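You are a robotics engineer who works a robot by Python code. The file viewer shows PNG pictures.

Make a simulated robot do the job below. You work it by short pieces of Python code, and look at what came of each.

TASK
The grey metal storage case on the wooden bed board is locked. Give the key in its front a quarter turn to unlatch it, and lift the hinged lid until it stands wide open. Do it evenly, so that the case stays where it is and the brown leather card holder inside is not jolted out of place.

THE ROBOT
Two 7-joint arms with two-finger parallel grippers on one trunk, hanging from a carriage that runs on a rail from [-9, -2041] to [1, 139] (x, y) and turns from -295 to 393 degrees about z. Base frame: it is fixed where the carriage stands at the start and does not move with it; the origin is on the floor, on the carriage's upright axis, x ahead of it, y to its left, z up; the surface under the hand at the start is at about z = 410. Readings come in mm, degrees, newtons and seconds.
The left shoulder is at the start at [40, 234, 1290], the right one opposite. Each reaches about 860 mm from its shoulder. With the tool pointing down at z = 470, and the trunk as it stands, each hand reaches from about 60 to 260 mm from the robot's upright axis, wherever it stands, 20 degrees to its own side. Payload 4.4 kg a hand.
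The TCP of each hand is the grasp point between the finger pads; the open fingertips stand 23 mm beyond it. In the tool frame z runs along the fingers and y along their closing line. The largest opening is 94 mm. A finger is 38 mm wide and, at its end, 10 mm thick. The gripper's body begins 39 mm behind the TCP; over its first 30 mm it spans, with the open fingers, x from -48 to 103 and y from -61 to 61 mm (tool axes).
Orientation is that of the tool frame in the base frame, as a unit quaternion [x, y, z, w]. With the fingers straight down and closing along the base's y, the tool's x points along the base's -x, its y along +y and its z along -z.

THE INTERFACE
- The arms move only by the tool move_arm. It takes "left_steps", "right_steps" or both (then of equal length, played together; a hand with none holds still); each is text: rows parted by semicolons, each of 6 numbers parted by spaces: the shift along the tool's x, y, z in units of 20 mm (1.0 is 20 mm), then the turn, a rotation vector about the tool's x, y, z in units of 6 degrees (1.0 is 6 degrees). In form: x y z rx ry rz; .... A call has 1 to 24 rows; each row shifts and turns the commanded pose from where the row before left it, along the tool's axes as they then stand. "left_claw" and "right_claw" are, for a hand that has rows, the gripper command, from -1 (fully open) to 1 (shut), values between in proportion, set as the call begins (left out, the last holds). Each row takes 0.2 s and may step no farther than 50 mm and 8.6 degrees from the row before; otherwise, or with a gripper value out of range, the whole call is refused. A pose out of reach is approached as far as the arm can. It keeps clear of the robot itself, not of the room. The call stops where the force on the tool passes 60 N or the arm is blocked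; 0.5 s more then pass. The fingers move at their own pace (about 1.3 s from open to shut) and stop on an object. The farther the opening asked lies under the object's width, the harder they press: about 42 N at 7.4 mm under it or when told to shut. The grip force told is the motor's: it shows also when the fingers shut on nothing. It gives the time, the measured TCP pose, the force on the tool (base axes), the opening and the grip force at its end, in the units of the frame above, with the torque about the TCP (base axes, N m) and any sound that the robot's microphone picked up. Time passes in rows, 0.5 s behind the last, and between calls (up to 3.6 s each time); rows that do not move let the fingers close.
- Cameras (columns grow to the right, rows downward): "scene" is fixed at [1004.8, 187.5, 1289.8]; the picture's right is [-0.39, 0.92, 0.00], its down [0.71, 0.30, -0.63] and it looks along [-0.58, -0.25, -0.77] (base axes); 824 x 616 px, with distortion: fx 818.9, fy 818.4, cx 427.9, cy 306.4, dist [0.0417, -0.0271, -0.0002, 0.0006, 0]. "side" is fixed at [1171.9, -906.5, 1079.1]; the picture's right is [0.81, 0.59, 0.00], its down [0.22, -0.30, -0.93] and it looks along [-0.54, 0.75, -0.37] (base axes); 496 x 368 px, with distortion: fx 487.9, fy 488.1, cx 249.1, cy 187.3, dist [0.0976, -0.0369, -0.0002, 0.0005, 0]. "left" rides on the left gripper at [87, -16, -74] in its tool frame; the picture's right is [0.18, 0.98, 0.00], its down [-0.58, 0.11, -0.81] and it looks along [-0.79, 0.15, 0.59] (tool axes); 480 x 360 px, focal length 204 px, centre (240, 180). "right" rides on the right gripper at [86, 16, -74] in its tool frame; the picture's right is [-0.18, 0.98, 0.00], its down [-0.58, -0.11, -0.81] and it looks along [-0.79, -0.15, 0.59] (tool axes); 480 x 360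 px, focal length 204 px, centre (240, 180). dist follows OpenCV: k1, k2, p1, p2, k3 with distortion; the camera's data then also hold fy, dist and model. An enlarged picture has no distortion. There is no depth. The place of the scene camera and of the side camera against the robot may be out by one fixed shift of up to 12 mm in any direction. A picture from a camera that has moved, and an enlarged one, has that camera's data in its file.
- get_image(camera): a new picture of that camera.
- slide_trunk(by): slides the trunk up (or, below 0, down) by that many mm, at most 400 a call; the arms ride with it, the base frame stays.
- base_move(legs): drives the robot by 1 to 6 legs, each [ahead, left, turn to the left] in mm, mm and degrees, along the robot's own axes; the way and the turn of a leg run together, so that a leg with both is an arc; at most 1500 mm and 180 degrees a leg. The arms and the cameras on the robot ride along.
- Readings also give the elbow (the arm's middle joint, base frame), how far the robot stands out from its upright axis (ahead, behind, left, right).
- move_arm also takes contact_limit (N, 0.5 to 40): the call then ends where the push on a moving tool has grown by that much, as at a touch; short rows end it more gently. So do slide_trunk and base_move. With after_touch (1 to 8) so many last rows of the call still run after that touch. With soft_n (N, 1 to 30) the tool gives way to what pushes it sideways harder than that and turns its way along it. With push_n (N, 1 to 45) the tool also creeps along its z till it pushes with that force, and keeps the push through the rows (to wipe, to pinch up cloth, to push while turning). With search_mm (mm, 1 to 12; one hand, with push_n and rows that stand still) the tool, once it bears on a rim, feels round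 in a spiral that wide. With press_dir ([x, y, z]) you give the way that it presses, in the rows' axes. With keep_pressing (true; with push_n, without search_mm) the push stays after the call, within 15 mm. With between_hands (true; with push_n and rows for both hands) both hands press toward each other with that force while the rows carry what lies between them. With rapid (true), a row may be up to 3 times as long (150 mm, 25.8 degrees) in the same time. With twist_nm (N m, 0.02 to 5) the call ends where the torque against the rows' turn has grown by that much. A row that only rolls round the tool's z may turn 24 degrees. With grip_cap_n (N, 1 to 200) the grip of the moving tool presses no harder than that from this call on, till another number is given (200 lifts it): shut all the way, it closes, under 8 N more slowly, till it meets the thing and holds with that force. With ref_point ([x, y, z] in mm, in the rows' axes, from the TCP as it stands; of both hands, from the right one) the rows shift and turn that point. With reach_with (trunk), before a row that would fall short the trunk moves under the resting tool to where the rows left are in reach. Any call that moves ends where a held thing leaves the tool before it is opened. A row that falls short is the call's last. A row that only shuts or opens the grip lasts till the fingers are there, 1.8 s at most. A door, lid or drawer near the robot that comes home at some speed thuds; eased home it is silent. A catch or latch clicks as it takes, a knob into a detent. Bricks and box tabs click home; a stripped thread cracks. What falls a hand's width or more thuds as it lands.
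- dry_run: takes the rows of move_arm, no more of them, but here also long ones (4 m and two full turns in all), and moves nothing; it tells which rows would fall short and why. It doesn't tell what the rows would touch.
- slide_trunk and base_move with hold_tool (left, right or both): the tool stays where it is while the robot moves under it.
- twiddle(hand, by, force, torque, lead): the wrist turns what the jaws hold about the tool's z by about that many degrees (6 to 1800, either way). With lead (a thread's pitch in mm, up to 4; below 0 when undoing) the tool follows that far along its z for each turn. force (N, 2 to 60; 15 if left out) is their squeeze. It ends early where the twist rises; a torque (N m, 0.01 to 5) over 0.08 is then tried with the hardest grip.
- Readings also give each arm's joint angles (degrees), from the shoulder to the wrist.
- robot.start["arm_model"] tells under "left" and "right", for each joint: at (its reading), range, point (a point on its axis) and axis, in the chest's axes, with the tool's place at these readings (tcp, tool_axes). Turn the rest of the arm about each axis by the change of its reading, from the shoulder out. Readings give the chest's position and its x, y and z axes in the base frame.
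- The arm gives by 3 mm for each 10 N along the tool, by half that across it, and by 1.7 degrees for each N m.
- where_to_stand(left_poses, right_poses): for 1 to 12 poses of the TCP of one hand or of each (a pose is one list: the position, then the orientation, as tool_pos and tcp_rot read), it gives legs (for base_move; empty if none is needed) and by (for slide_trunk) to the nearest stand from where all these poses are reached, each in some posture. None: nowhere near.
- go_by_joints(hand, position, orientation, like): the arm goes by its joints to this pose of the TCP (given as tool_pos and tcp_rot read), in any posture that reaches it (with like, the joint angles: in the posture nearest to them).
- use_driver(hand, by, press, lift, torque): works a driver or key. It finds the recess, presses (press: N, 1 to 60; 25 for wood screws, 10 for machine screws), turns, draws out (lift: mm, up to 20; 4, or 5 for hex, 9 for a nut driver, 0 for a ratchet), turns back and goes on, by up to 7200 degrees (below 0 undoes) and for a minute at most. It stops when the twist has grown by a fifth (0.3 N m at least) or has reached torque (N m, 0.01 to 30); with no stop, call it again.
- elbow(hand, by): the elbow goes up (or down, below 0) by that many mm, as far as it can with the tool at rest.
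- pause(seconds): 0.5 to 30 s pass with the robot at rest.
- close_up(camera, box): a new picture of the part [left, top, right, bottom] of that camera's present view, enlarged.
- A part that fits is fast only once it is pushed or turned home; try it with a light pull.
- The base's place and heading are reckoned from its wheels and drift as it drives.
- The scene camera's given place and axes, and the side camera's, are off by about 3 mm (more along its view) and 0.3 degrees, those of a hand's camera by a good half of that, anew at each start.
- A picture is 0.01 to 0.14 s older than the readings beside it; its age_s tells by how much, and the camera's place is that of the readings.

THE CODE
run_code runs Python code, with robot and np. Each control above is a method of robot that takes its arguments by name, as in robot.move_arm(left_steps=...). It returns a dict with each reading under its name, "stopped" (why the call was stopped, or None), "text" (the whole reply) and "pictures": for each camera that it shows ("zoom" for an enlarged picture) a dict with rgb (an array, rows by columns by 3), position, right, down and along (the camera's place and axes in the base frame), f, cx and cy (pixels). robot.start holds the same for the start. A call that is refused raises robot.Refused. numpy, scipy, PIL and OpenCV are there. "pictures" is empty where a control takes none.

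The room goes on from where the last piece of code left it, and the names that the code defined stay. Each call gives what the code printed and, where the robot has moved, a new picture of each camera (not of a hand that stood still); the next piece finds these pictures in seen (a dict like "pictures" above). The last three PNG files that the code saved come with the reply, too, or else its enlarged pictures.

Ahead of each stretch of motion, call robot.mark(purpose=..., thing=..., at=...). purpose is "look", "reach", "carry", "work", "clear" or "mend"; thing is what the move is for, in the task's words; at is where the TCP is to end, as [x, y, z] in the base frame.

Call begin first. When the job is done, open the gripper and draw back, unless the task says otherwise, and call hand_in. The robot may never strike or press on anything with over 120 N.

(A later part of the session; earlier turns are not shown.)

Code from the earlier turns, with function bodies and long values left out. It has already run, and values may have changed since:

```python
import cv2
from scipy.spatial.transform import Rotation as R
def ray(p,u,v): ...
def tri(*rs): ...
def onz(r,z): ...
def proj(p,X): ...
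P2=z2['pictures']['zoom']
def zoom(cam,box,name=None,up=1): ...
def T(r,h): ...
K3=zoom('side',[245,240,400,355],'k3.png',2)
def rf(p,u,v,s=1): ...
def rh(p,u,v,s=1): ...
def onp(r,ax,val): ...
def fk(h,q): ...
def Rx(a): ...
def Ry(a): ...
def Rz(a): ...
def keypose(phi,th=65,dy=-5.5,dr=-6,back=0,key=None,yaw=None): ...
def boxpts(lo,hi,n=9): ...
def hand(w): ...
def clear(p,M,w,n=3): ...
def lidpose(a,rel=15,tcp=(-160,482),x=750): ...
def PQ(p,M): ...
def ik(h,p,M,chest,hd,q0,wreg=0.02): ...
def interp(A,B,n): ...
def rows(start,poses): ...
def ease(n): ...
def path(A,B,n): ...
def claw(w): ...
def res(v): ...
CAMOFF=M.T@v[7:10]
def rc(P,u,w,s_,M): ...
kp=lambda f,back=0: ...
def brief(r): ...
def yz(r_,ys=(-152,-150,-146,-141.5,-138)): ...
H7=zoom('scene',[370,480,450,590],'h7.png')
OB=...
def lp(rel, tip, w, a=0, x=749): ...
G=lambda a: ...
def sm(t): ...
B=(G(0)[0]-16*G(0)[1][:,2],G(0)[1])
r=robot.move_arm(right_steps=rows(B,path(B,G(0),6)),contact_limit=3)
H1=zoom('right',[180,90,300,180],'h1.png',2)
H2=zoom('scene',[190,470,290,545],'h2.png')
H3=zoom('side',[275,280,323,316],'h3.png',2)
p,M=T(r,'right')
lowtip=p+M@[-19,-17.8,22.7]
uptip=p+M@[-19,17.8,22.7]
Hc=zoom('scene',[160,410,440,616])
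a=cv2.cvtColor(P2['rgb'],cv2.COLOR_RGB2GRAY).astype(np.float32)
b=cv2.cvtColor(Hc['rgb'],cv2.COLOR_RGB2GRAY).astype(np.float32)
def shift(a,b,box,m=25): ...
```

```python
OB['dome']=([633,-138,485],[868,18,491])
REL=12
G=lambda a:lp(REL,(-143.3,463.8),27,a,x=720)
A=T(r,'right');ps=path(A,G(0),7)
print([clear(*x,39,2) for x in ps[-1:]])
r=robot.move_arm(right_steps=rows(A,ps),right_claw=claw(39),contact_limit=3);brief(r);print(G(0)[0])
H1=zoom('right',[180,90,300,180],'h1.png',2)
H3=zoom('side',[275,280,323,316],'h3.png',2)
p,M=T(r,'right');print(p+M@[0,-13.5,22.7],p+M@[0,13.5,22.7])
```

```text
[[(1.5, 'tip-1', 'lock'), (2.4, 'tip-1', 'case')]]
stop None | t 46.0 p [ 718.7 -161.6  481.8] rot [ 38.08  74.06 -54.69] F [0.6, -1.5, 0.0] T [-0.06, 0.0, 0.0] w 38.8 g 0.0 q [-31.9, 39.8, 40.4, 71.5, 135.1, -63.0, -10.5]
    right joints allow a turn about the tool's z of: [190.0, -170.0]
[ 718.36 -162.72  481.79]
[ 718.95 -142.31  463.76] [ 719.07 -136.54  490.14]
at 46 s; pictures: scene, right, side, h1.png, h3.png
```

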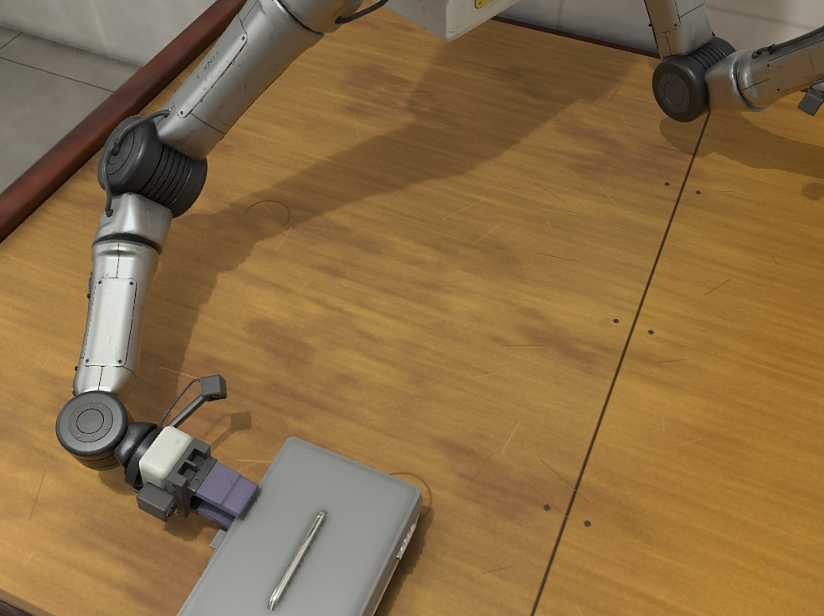

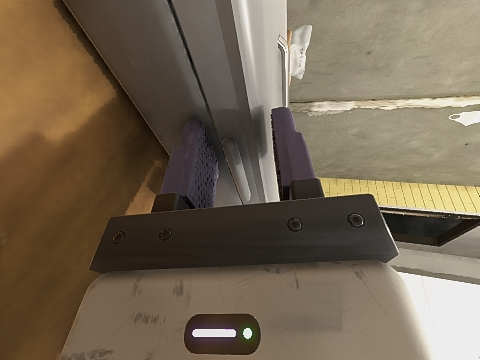

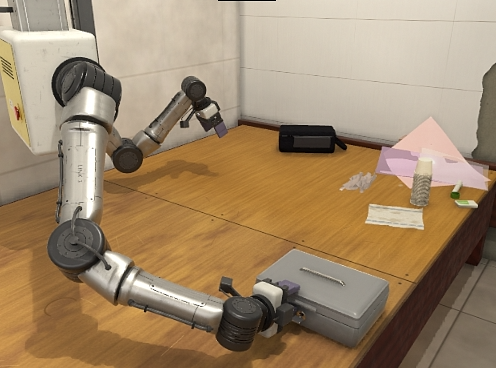

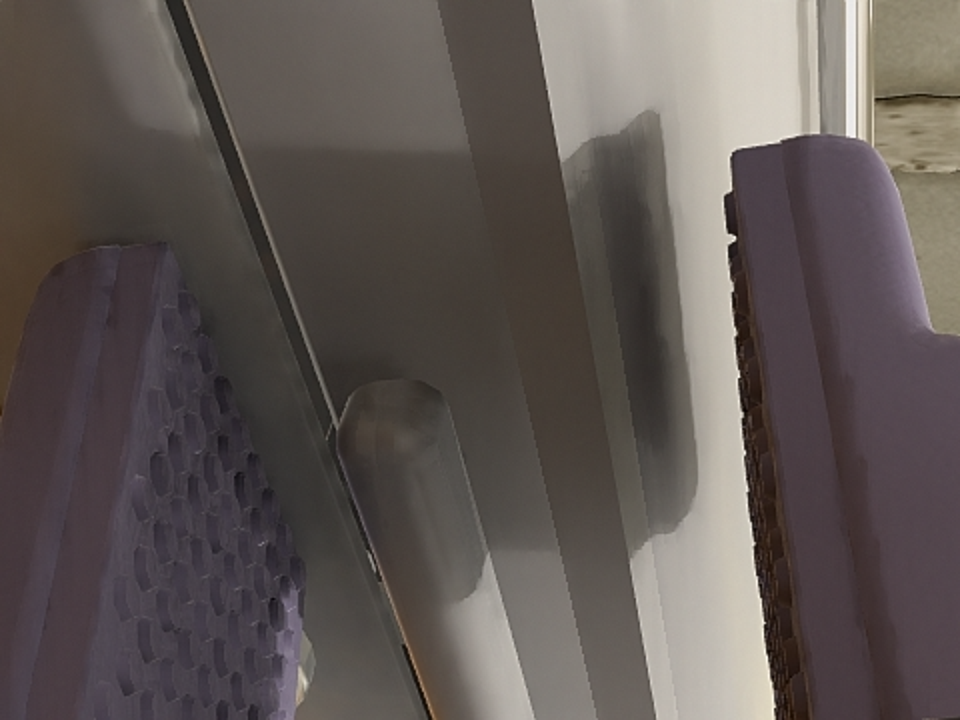

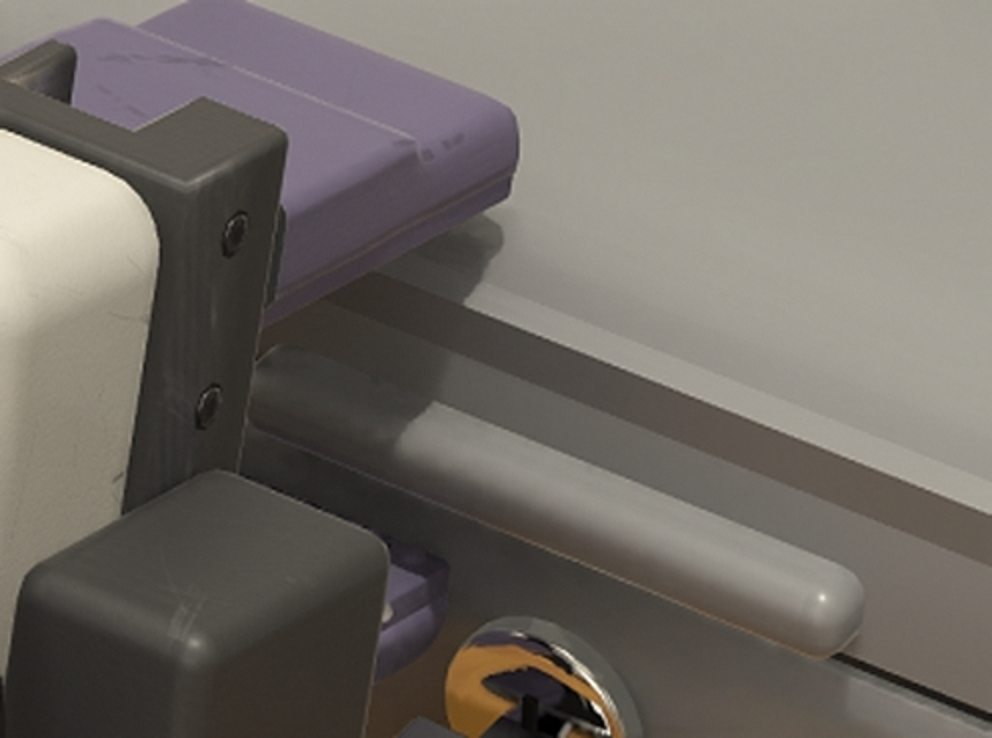

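```python
robot.mark(purpose='work',thing='hinged lid of the storage case',at=[float(v) for v in G(105)[0]])
r=robot.move_arm(right_steps='0 0 0 0 0 0; 0 0 0 0 0 0; 0 0 0 0 0 0; 0 0 0 0 0 0',right_claw=1,grip_cap_n=12);brief(r)
if 20<r['right_width']<31:
    angs=[0.3,0.9,1.8,3,4.4,5.8,7,8]
    r=robot.move_arm(right_steps=rows(G(0),[G(a) for a in angs]),contact_limit=8);brief(r);print(G(8)[0])
H1=zoom('right',[150,60,330,195],'h1.png',2)
H3=zoom('side',[245,240,400,355],'h3.png',2)
```

```text
stop stopped in row 3 (right hand): the held thing left the tool; the commanded pose is now the measured one | t 48.8 p [ 719.6 -163.6  479. ] rot [ 37.85  73.88 -54.73] F [1.7, -1.3, -0.3] T [-0.03, 0.03, -0.04] w 9.2 g 2.5 q [-32.0, 39.8, 40.4, 71.3, 134.9, -63.1, -10.5]
    right joints allow a turn about the tool's z of: [190.0, -170.0]
    stopped in row 3 (right hand): the held thing left the tool; the commanded pose is now the measured one
at 49 s; pictures: scene, right, side, h1.png, h3.png
```

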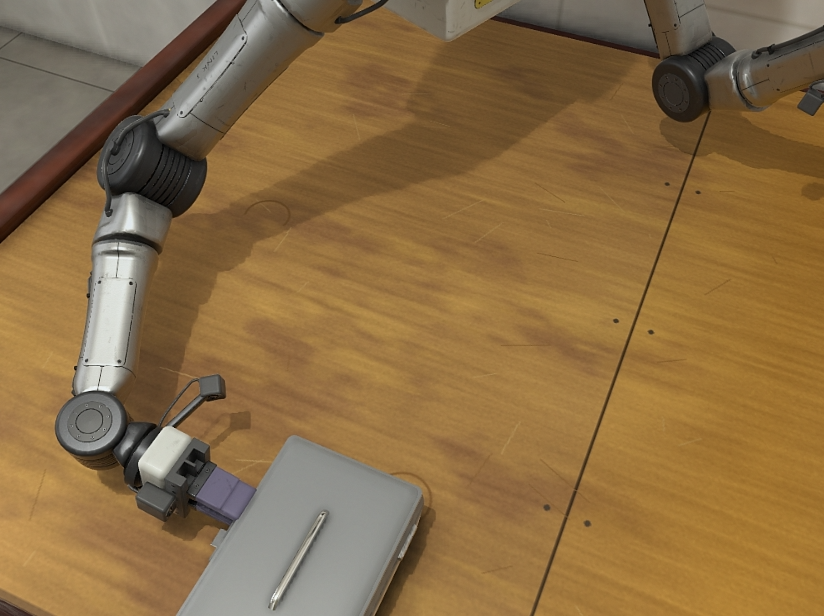

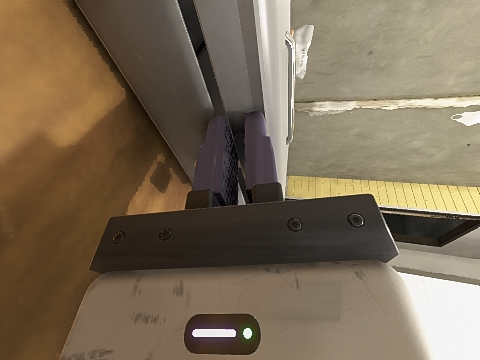

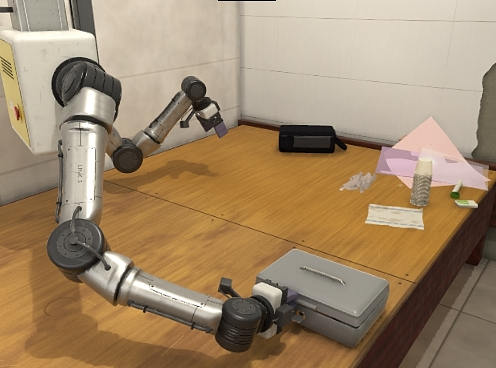

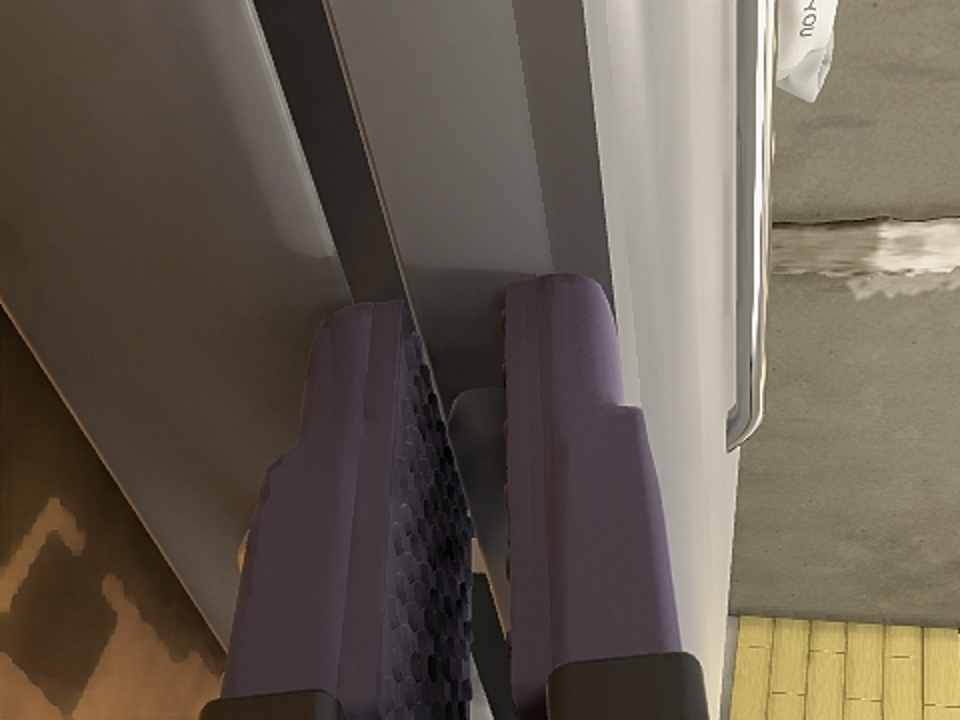

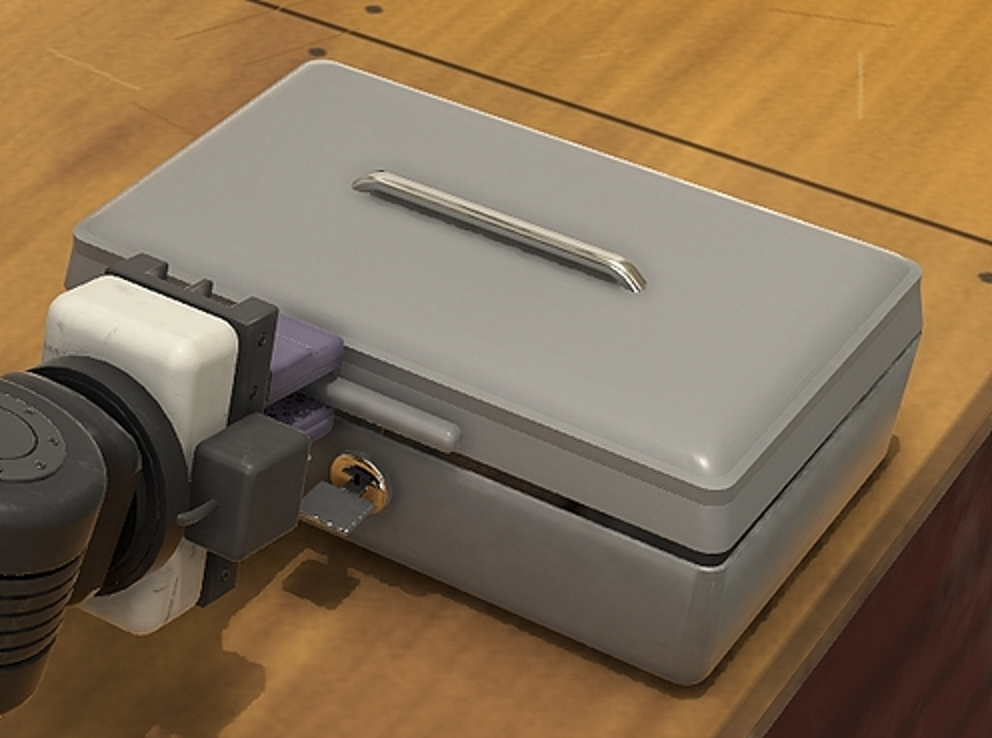

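```python
r=robot.pause(seconds=0.5);brief(r)
p,M=T(r,'right');w=r['right_width'];print(p+M@[0,-w/2,22.7],p+M@[0,w/2,22.7],np.degrees(np.arcsin(-M[2,2])))
H1=zoom('right',[200,100,280,190],'h1.png',2)
H2=zoom('scene',[160,410,440,616],'h2.png')
H3=zoom('side',[275,283,323,319],'h3.png',2)
g=lambda P:cv2.cvtColor(P['rgb'],cv2.COLOR_RGB2GRAY).astype(np.float32)
Hh=zoom('scene',[370,480,450,590]);d,s=shift(g(H7),g(Hh),(335,235,450,450),40);print(d,s,onz(rf(Hh,346+d[0],435+d[1]),462)-onz(rf(H7,346,435),462))
Hk=zoom('side',[245,240,400,355]);print(shift(g(K3),g(Hk),(325,305,375,350),8),shift(g(K3),g(Hk),(425,190,465,245),8))
```

```text
stop None | t 49.3 p [ 719.7 -163.6  479.3] rot [ 38.17  74.11 -54.49] F [0.0, -1.8, 0.0] T [0.04, -0.06, -0.01] w 8.7 g 26.4 q [-31.7, 39.7, 40.4, 71.0, 135.1, -63.4, -10.7]
[ 719.97 -142.33  470.26] [ 720.   -140.5   478.76] 12.179225770518226
[8 4] 0.983 [0.12 1.68 0.  ]
(array([-1, -1]), 0.973) (array([0, 0]), 0.92)
at 49 s; pictures: scene, side, h1.png, h2.png, h3.png
```

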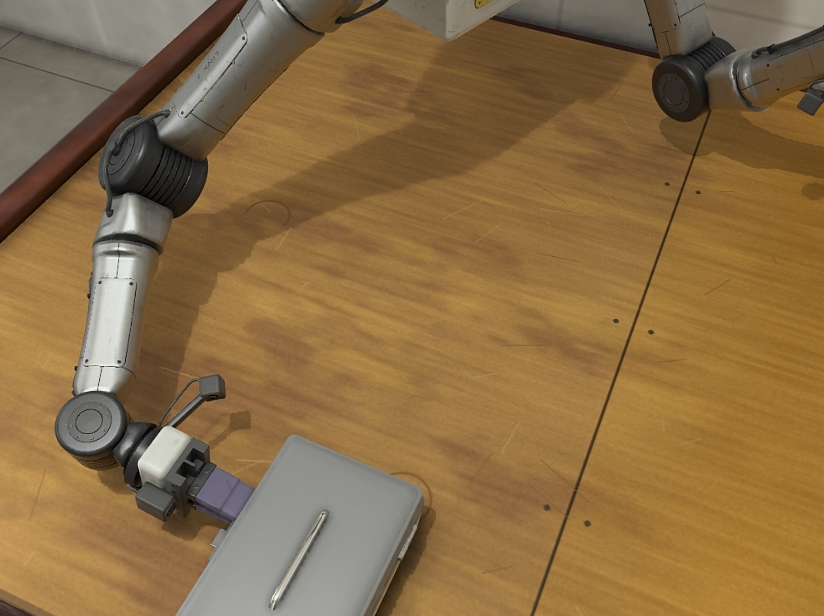

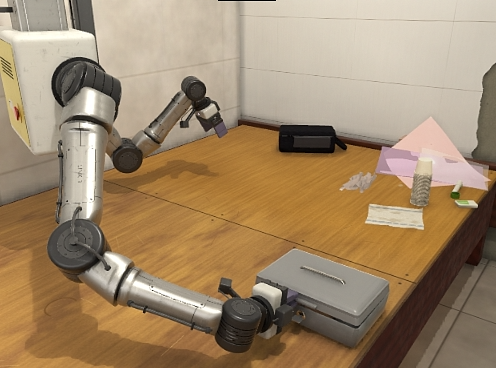

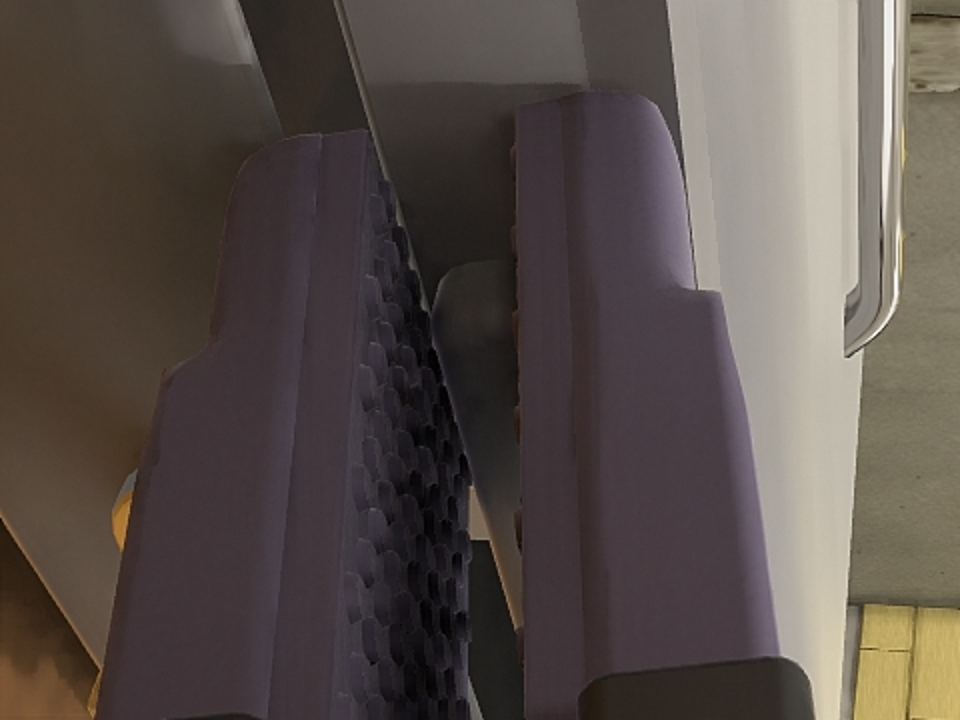

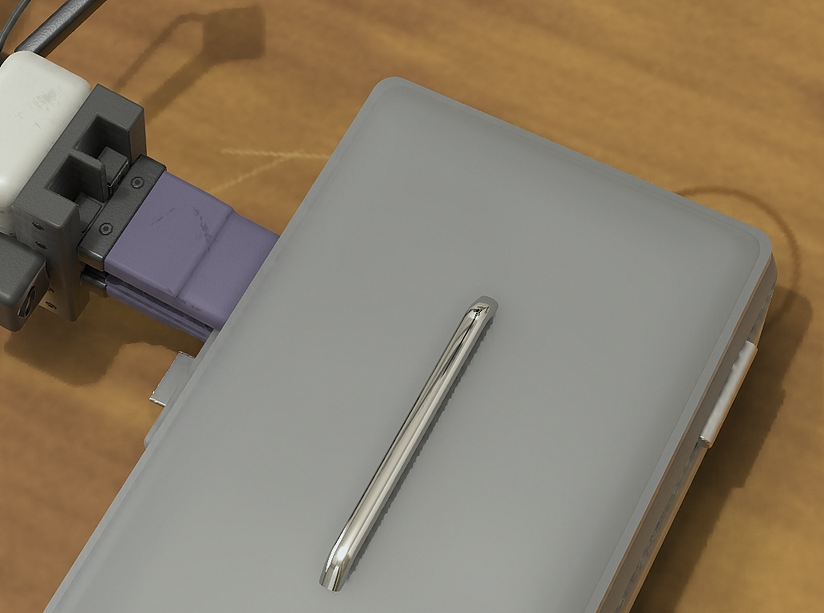

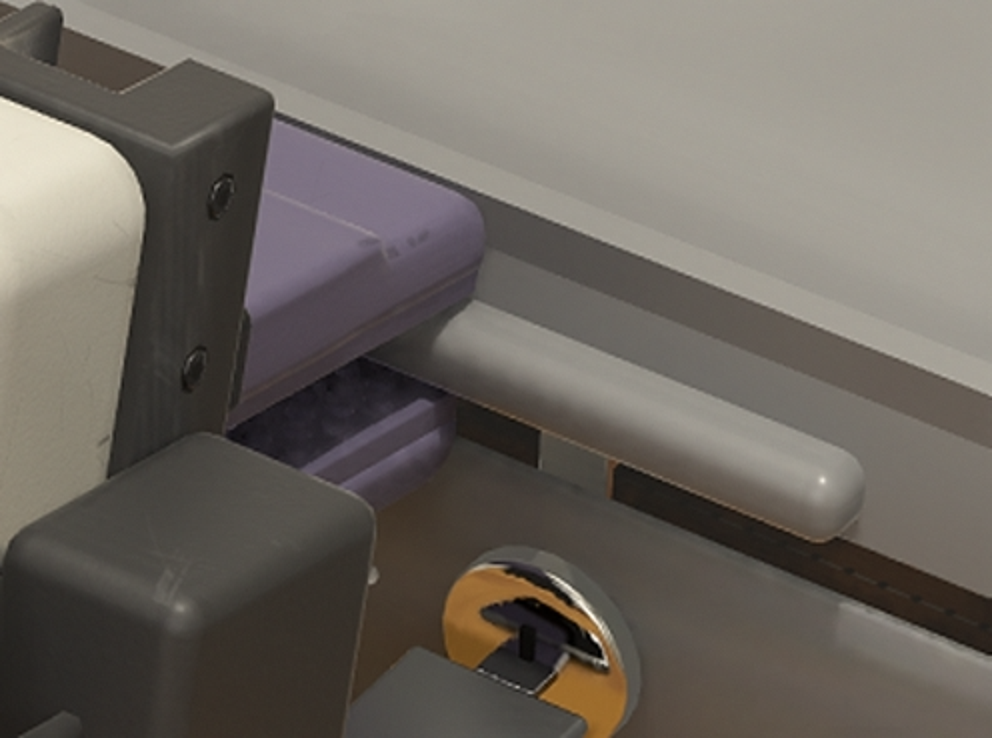

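```python
HINGE=np.array([750,26.0,462.3]);YAWH=-1.0
P0=T(r,'right');A0=2.1
def Lp(a,P=None,a0=None,H=None):
    P=P0 if P is None else P;a0=A0 if a0 is None else a0;H=HINGE if H is None else H
    Q=Rz(YAWH)@Rx(-(a-a0))@Rz(-YAWH);return H+Q@(P[0]-H),Q@P[1]
def trap(n,k=4):
    v=np.minimum(1,np.minimum(np.arange(1,n+1),np.arange(n,0,-1))/(k+1));return np.cumsum(v)/v.sum()
robot.mark(purpose='work',thing='hinged lid of the storage case',at=[float(v) for v in Lp(105)[0]])
r=robot.move_arm(right_steps=rows(P0,[Lp(A0+(40-A0)*t) for t in trap(24,3)]),contact_limit=8);brief(r);print(Lp(40)[0])
def casecheck():
    Hk=zoom('side',[245,240,400,355]);print('base corners',shift(g(K3),g(Hk),(325,305,375,350),8),shift(g(K3),g(Hk),(425,205,465,245),8),shift(g(K3),g(Hk),(25,180,70,230),8))
casecheck()
H1=zoom('right',[200,100,280,190],'h1.png',2)
H3=zoom('side',[225,200,415,355],'h3.png',2)
```

```text
stop None | t 55.1 p [ 718.4 -112.7  594.7] rot [  8.32  51.75 -74.11] F [-2.6, -4.6, 4.6] T [0.12, 0.04, 0.1] w 8.6 g 26.0 q [-45.7, 55.6, 50.6, 98.2, 94.1, -62.4, 45.0]
    right joints allow a turn about the tool's z of: [130.0, -210.0]
[ 720.58 -113.07  592.49]
base corners (array([-1, -1]), 0.964) (array([ 1, -1]), 0.904) (array([ 1, -2]), 0.909)
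at 55 s; pictures: scene, right, side, h1.png, h3.png
```

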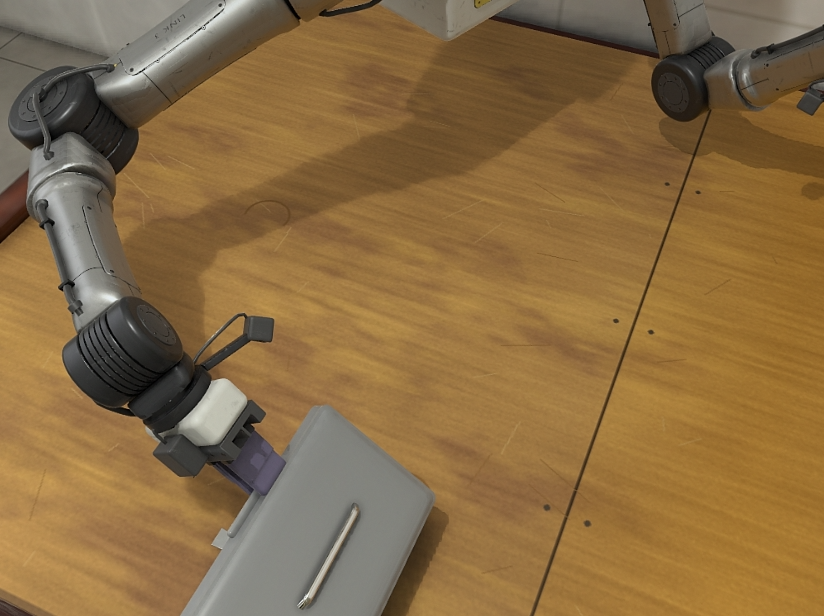

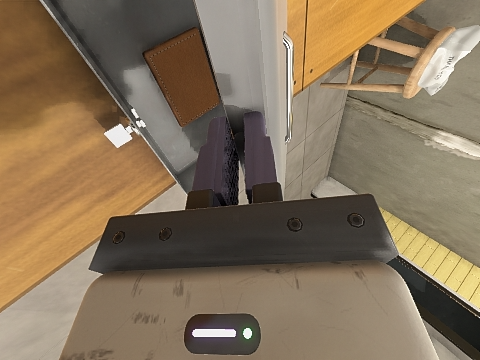

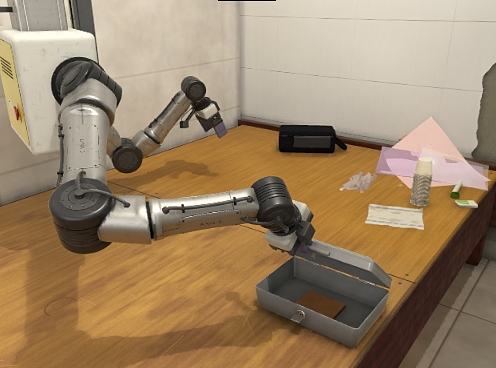

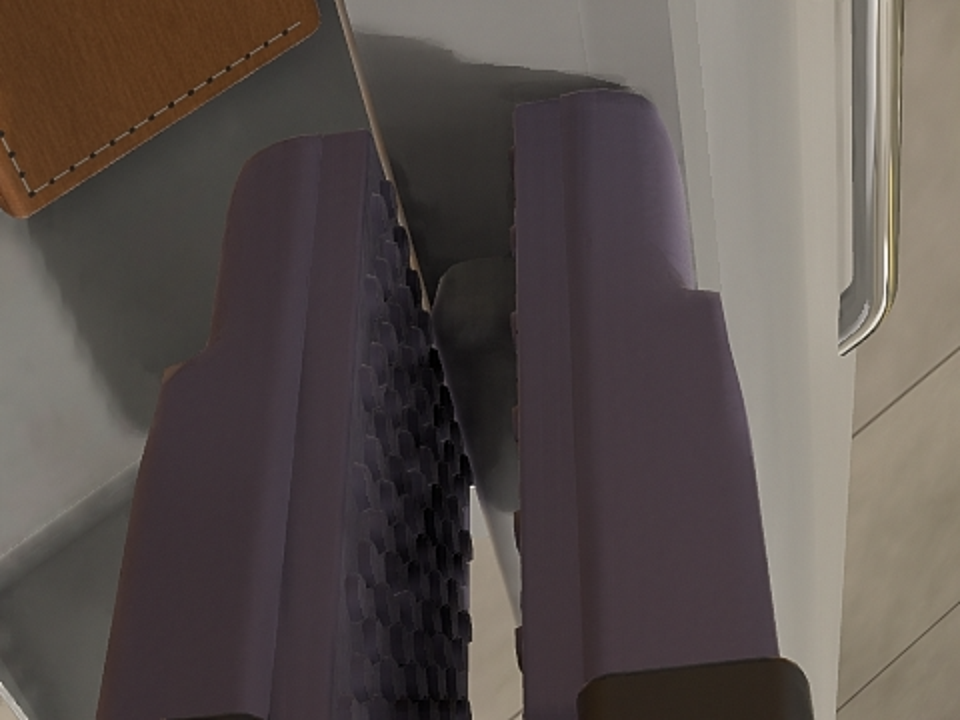

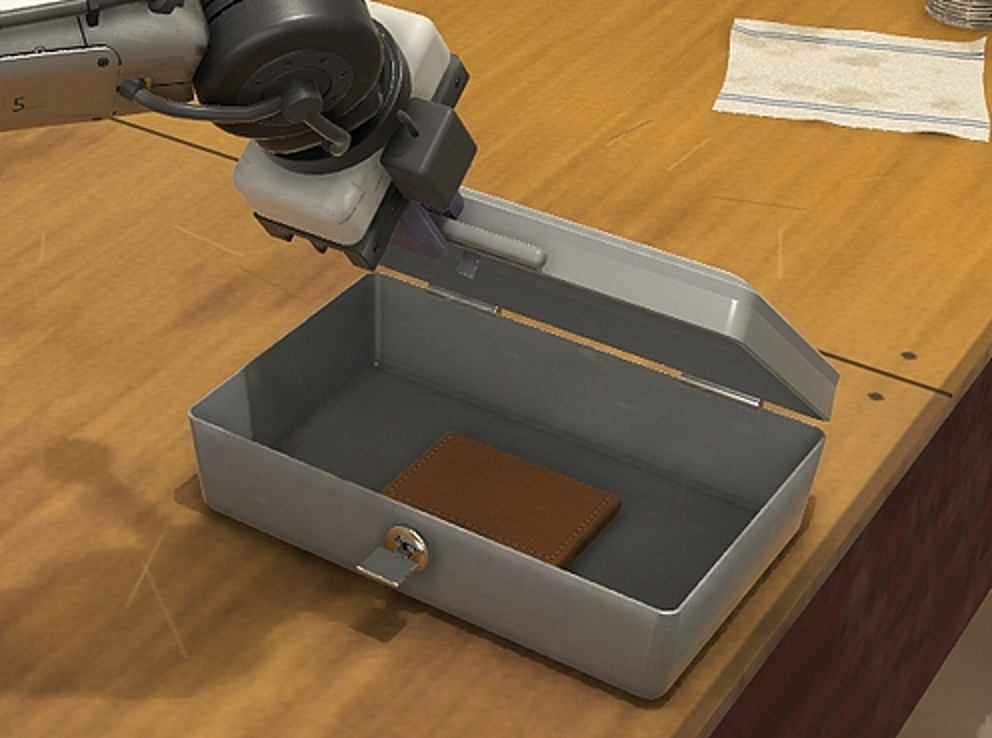

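```python
CARD0=H3
print(tri(rf(H3,497,310,2),rf(Hh,354,439)))
A=Lp(40)
HINGE=np.array([750,27.0,463.0])
u=np.array([0,-np.cos(np.radians(43)),np.sin(np.radians(43))])
dl=1.3*u+[-0.8,0,0]
ts=trap(20,3)
ps=[Lp(40+48*t,(A[0]+dl*min(1,(i+1)/4),A[1]),40) for i,t in enumerate(ts)]
P0=(A[0]+dl,A[1]);A0=40
print(robot.dry_run(right_steps=rows(A,ps[::2]+[Lp(a) for a in(90,95,100,105,110,115,120,125)]))['text'])
r=robot.move_arm(right_steps=rows(A,ps),contact_limit=12);brief(r);print(Lp(88)[0],r['right_elbow'])
casecheck()
H1=zoom('right',[200,100,280,190],'h1.png',2)
H3=zoom('side',[225,200,415,355],'h3.png',2)
```

```text
(array([700.48,  26.86, 463.2 ]), [0.3738002668759916, 0.3738002668760018])
every row is in reach
stop None | t 62.2 p [720.2  31.8 656.7] rot [-29.63  18.17 -89.89] F [-2.1, 2.1, 0.4] T [0.12, 0.0, 0.02] w 8.6 g 25.7 q [-52.6, 107.9, 32.2, 84.5, 101.7, -77.4, 74.4]
    right joints allow a turn about the tool's z of: [100.0, -240.0]
[722.29  29.67 655.41] [604.0, -231.4, 923.5]
base corners (array([-1, -1]), 0.964) (array([0, 0]), 0.842) (array([ 1, -2]), 0.959)
at 62 s; pictures: scene, right, side, h1.png, h3.png
```

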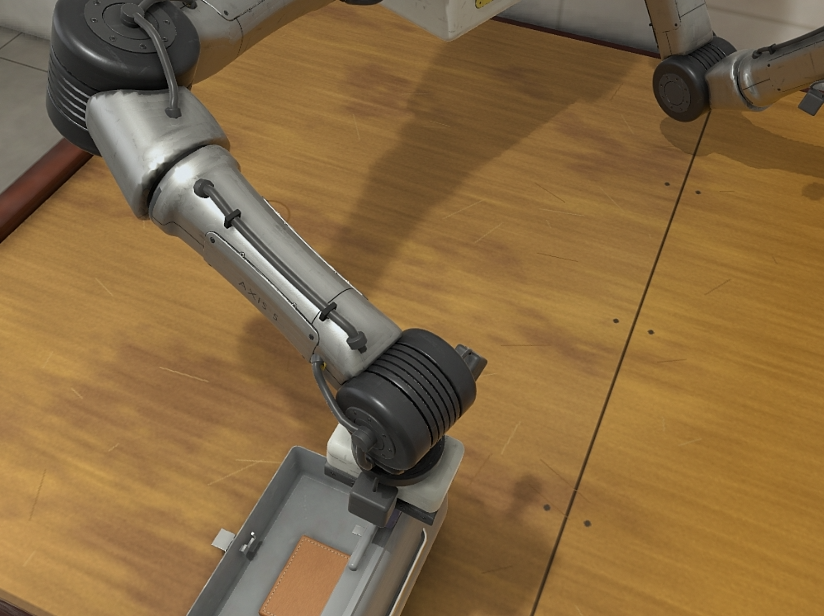

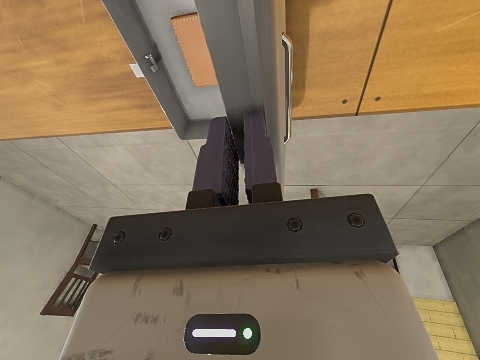

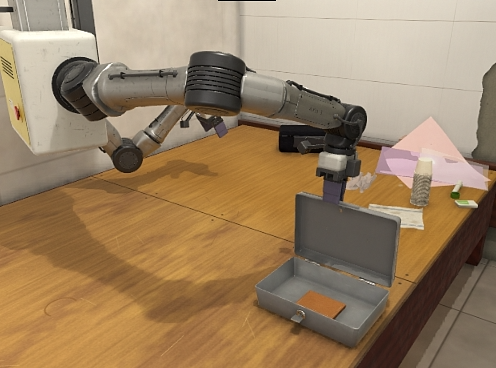

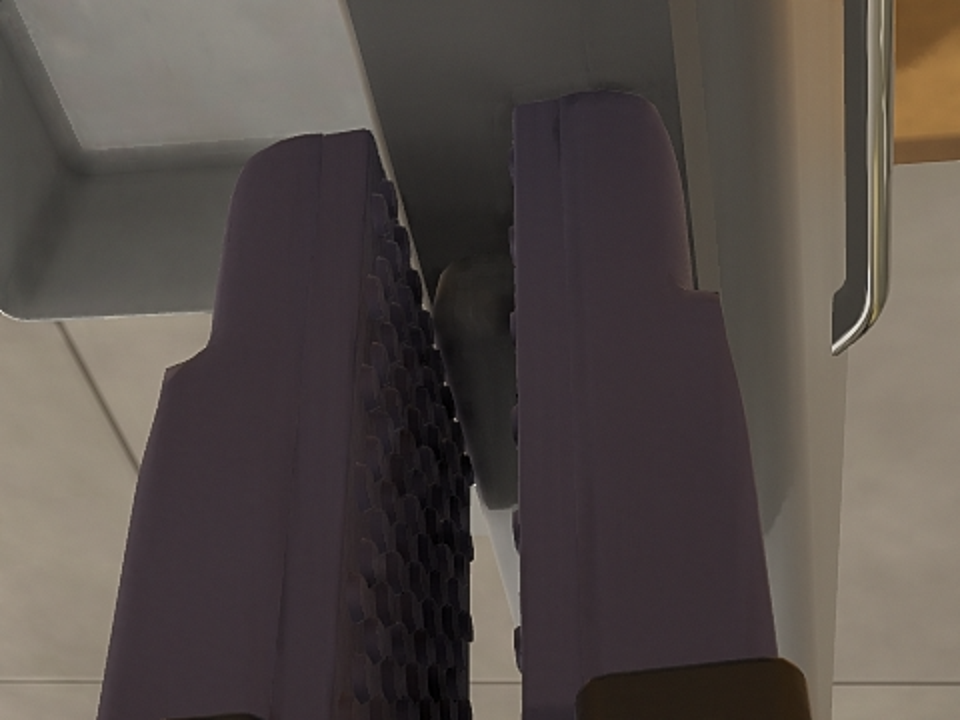

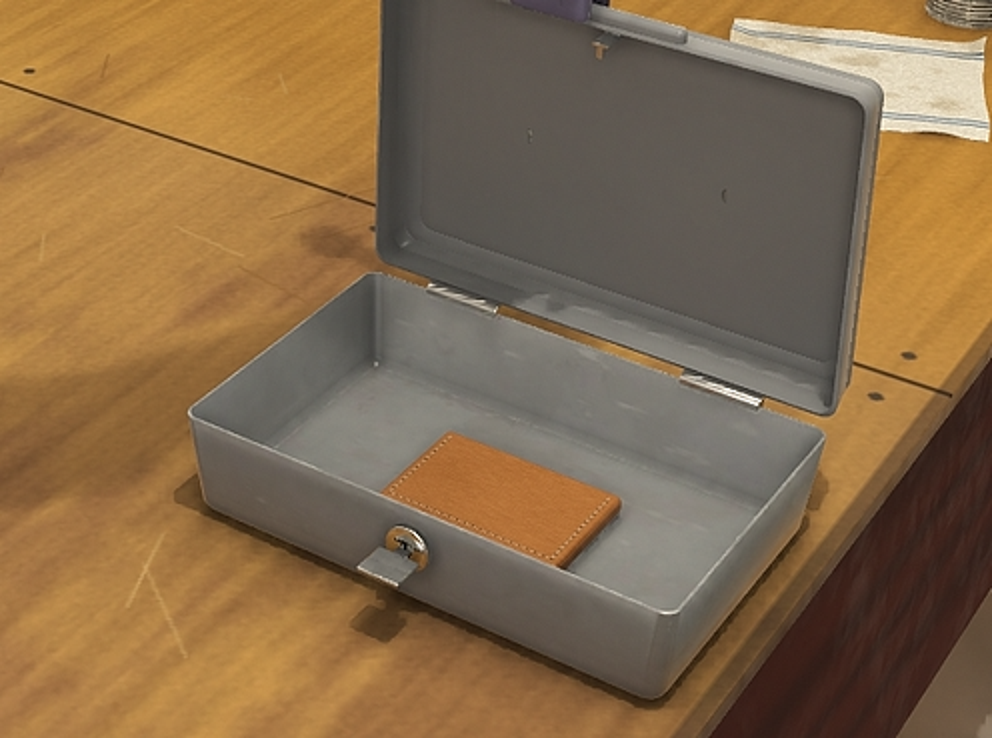

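```python
CARD1=H3
A=Lp(88)
r=robot.move_arm(right_steps=rows(A,[Lp(88+14*t) for t in trap(18,2)]),contact_limit=1.3);brief(r)
def lidang(r):
    p,M=T(r,'right');v=p-HINGE;v0=Lp(88)[0]-HINGE
    return 88+np.degrees(np.arctan2(v[1],v[2])-np.arctan2(v0[1],v0[2]))
print(lidang(r))
casecheck()
H3=zoom('side',[225,200,415,355],'h3.png',2)
```

```text
stop stopped in row 3 (right hand): the force on the tool changed by as much as was asked; the commanded pose now lies on the row's line, as far along as the tool got | t 63.3 p [721.1  34.5 657.8] rot [-29.83  17.96 -89.83] F [-0.9, 1.3, 0.6] T [0.16, -0.04, 0.01] w 8.5 g 25.5 q [-53.0, 108.4, 32.3, 84.1, 102.1, -77.4, 74.3]
    right joints allow a turn about the tool's z of: [100.0, -240.0]
    stopped in row 3 (right hand): the force on the tool changed by as much as was asked; the commanded pose now lies on the row's line, as far along as the tool got
89.40894153895073
base corners (array([-1, -1]), 0.965) (array([0, 0]), 0.838) (array([ 1, -2]), 0.959)
at 63 s; pictures: scene, side, h3.png
```

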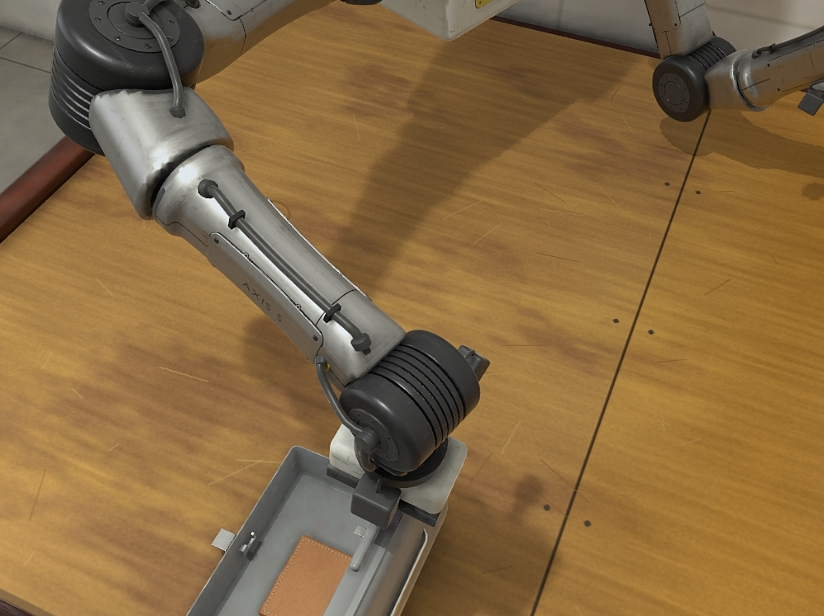

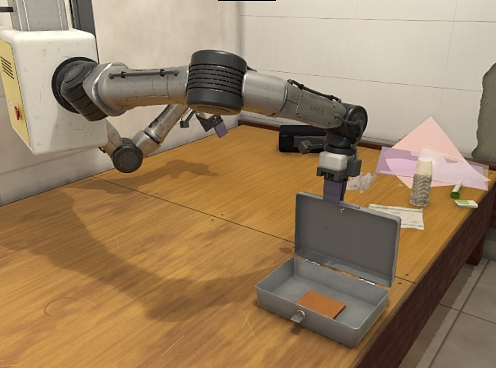

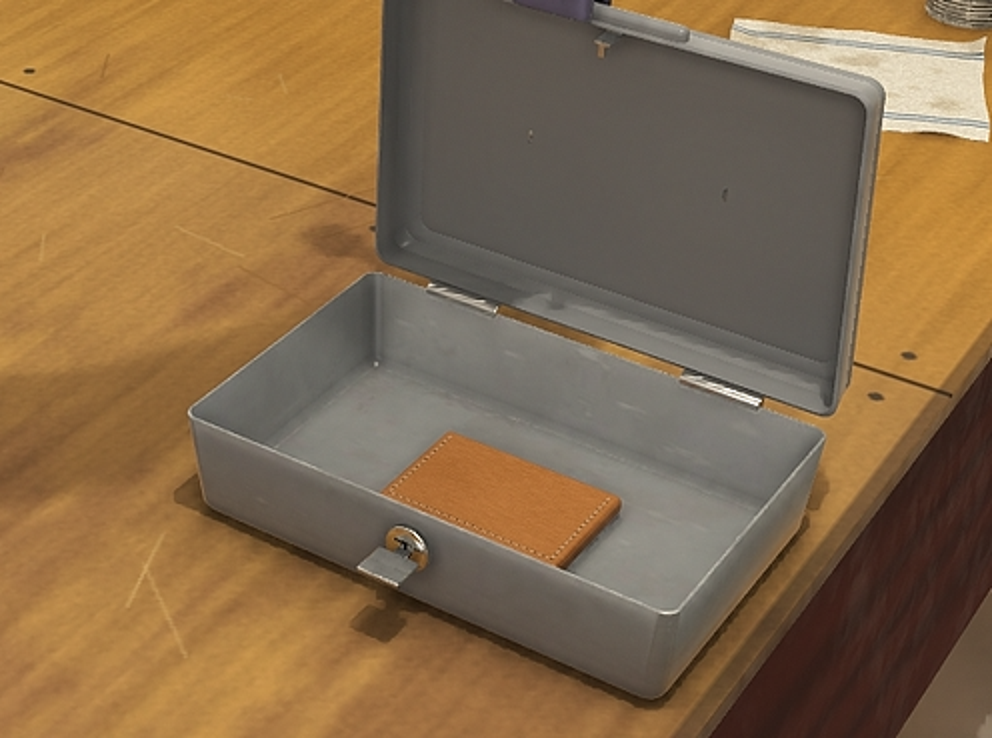

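```python
A=Lp(88.8)
r=robot.move_arm(right_steps=rows(A,[Lp(88.8+12.2*t) for t in trap(16,2)]),contact_limit=3);brief(r)
print(lidang(r))
casecheck()
H3=zoom('side',[225,180,435,355],'h3.png',2)
H1=zoom('right',[200,100,280,190],'h1.png',2)
```

```text
stop stopped in row 3 (right hand): the force on the tool changed by as much as was asked; the commanded pose now lies on the row's line, as far along as the tool got | t 64.5 p [720.6  35.3 657.1] rot [-30.71  17.29 -90.16] F [-0.6, 0.9, -0.2] T [0.19, -0.02, 0.01] w 8.6 g 26.3 q [-53.3, 109.5, 31.8, 83.3, 102.8, -77.8, 74.1]
    right joints allow a turn about the tool's z of: [100.0, -240.0]
    stopped in row 3 (right hand): the force on the tool changed by as much as was asked; the commanded pose now lies on the row's line, as far along as the tool got
89.65264387361519
base corners (array([-1, -1]), 0.964) (array([0, 0]), 0.837) (array([ 1, -2]), 0.96)
at 64 s; pictures: scene, side, h3.png, h1.png
```

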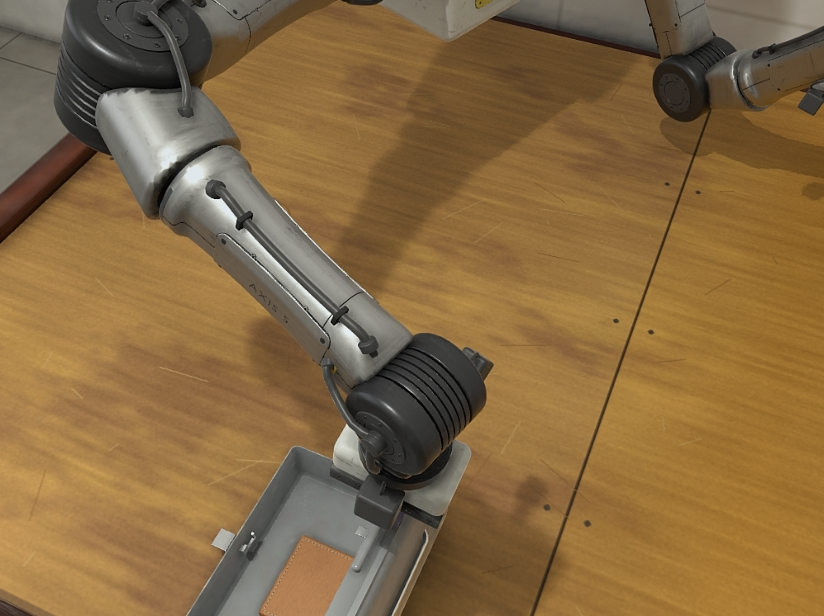

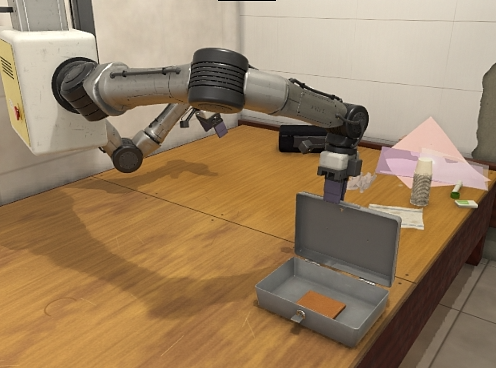

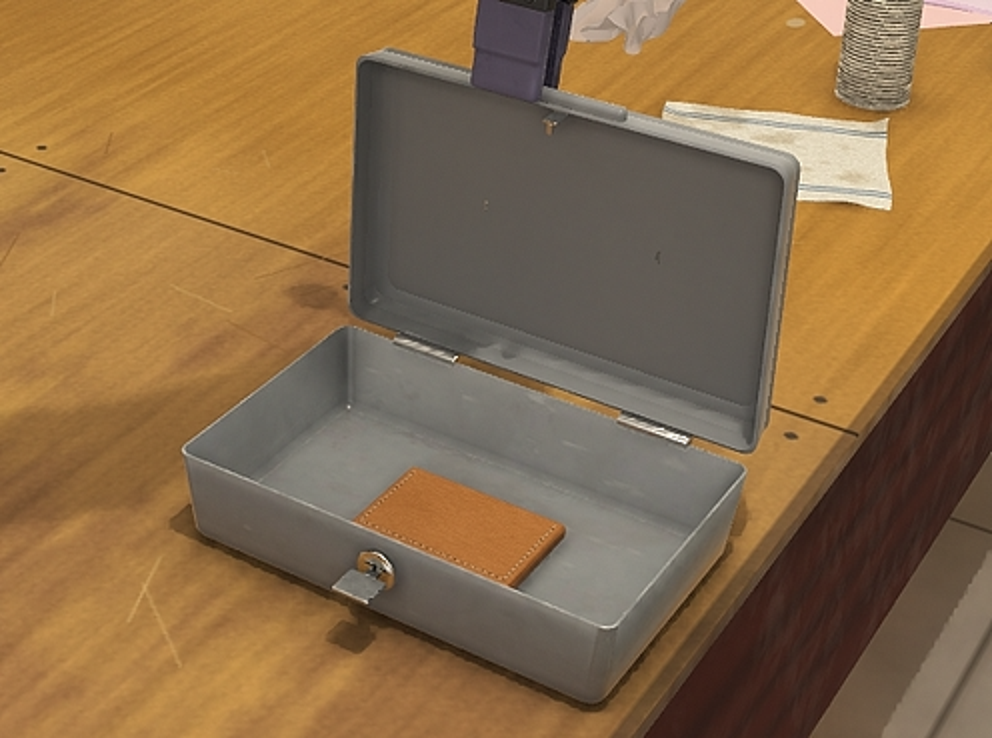

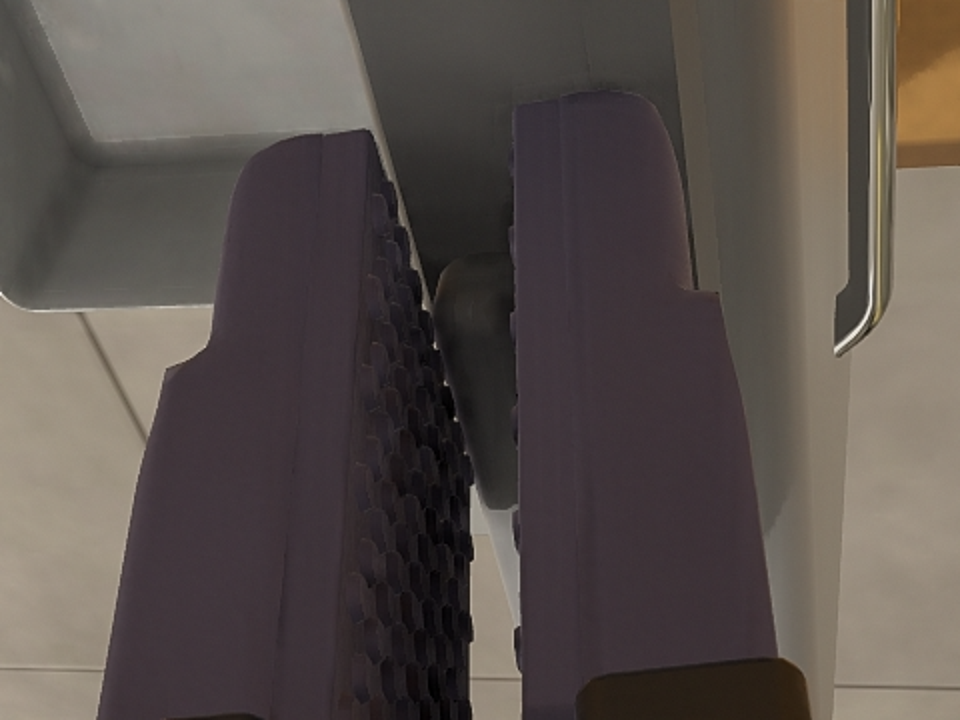

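```python
Z=zoom('side',[365,205,415,300],'h3.png',2)
p,M=T(r,'right');print(np.degrees(np.arctan2(-M[2,2],M[1,2])))
a=onp(rf(H3,783,200,2),0,871);b=onp(rf(H3,755,425,2),0,871);print(a,b,np.degrees(np.arctan2(a[2]-b[2],-(a[1]-b[1]))))
a=onp(rf(H3,357,80,2),0,629);b=onp(rf(H3,350,300,2),0,629);print(a,b,np.degrees(np.arctan2(a[2]-b[2],-(a[1]-b[1]))))
Zs=zoom('scene',[300,480,480,615],'h2.png')
Zc=zoom('side',[225,200,415,355]);print(shift(g(CARD1),g(Zc),(400,30,436,70),10))
```

```text
99.05757578701119
[871.    39.33 609.02] [871.    39.64 476.5 ] 89.8658817130533
[629.    27.08 618.21] [629.    28.97 476.93] 89.23504513696358
(array([ 2, -1]), 0.986)
at 64 s; pictures: h3.png, h2.png
```

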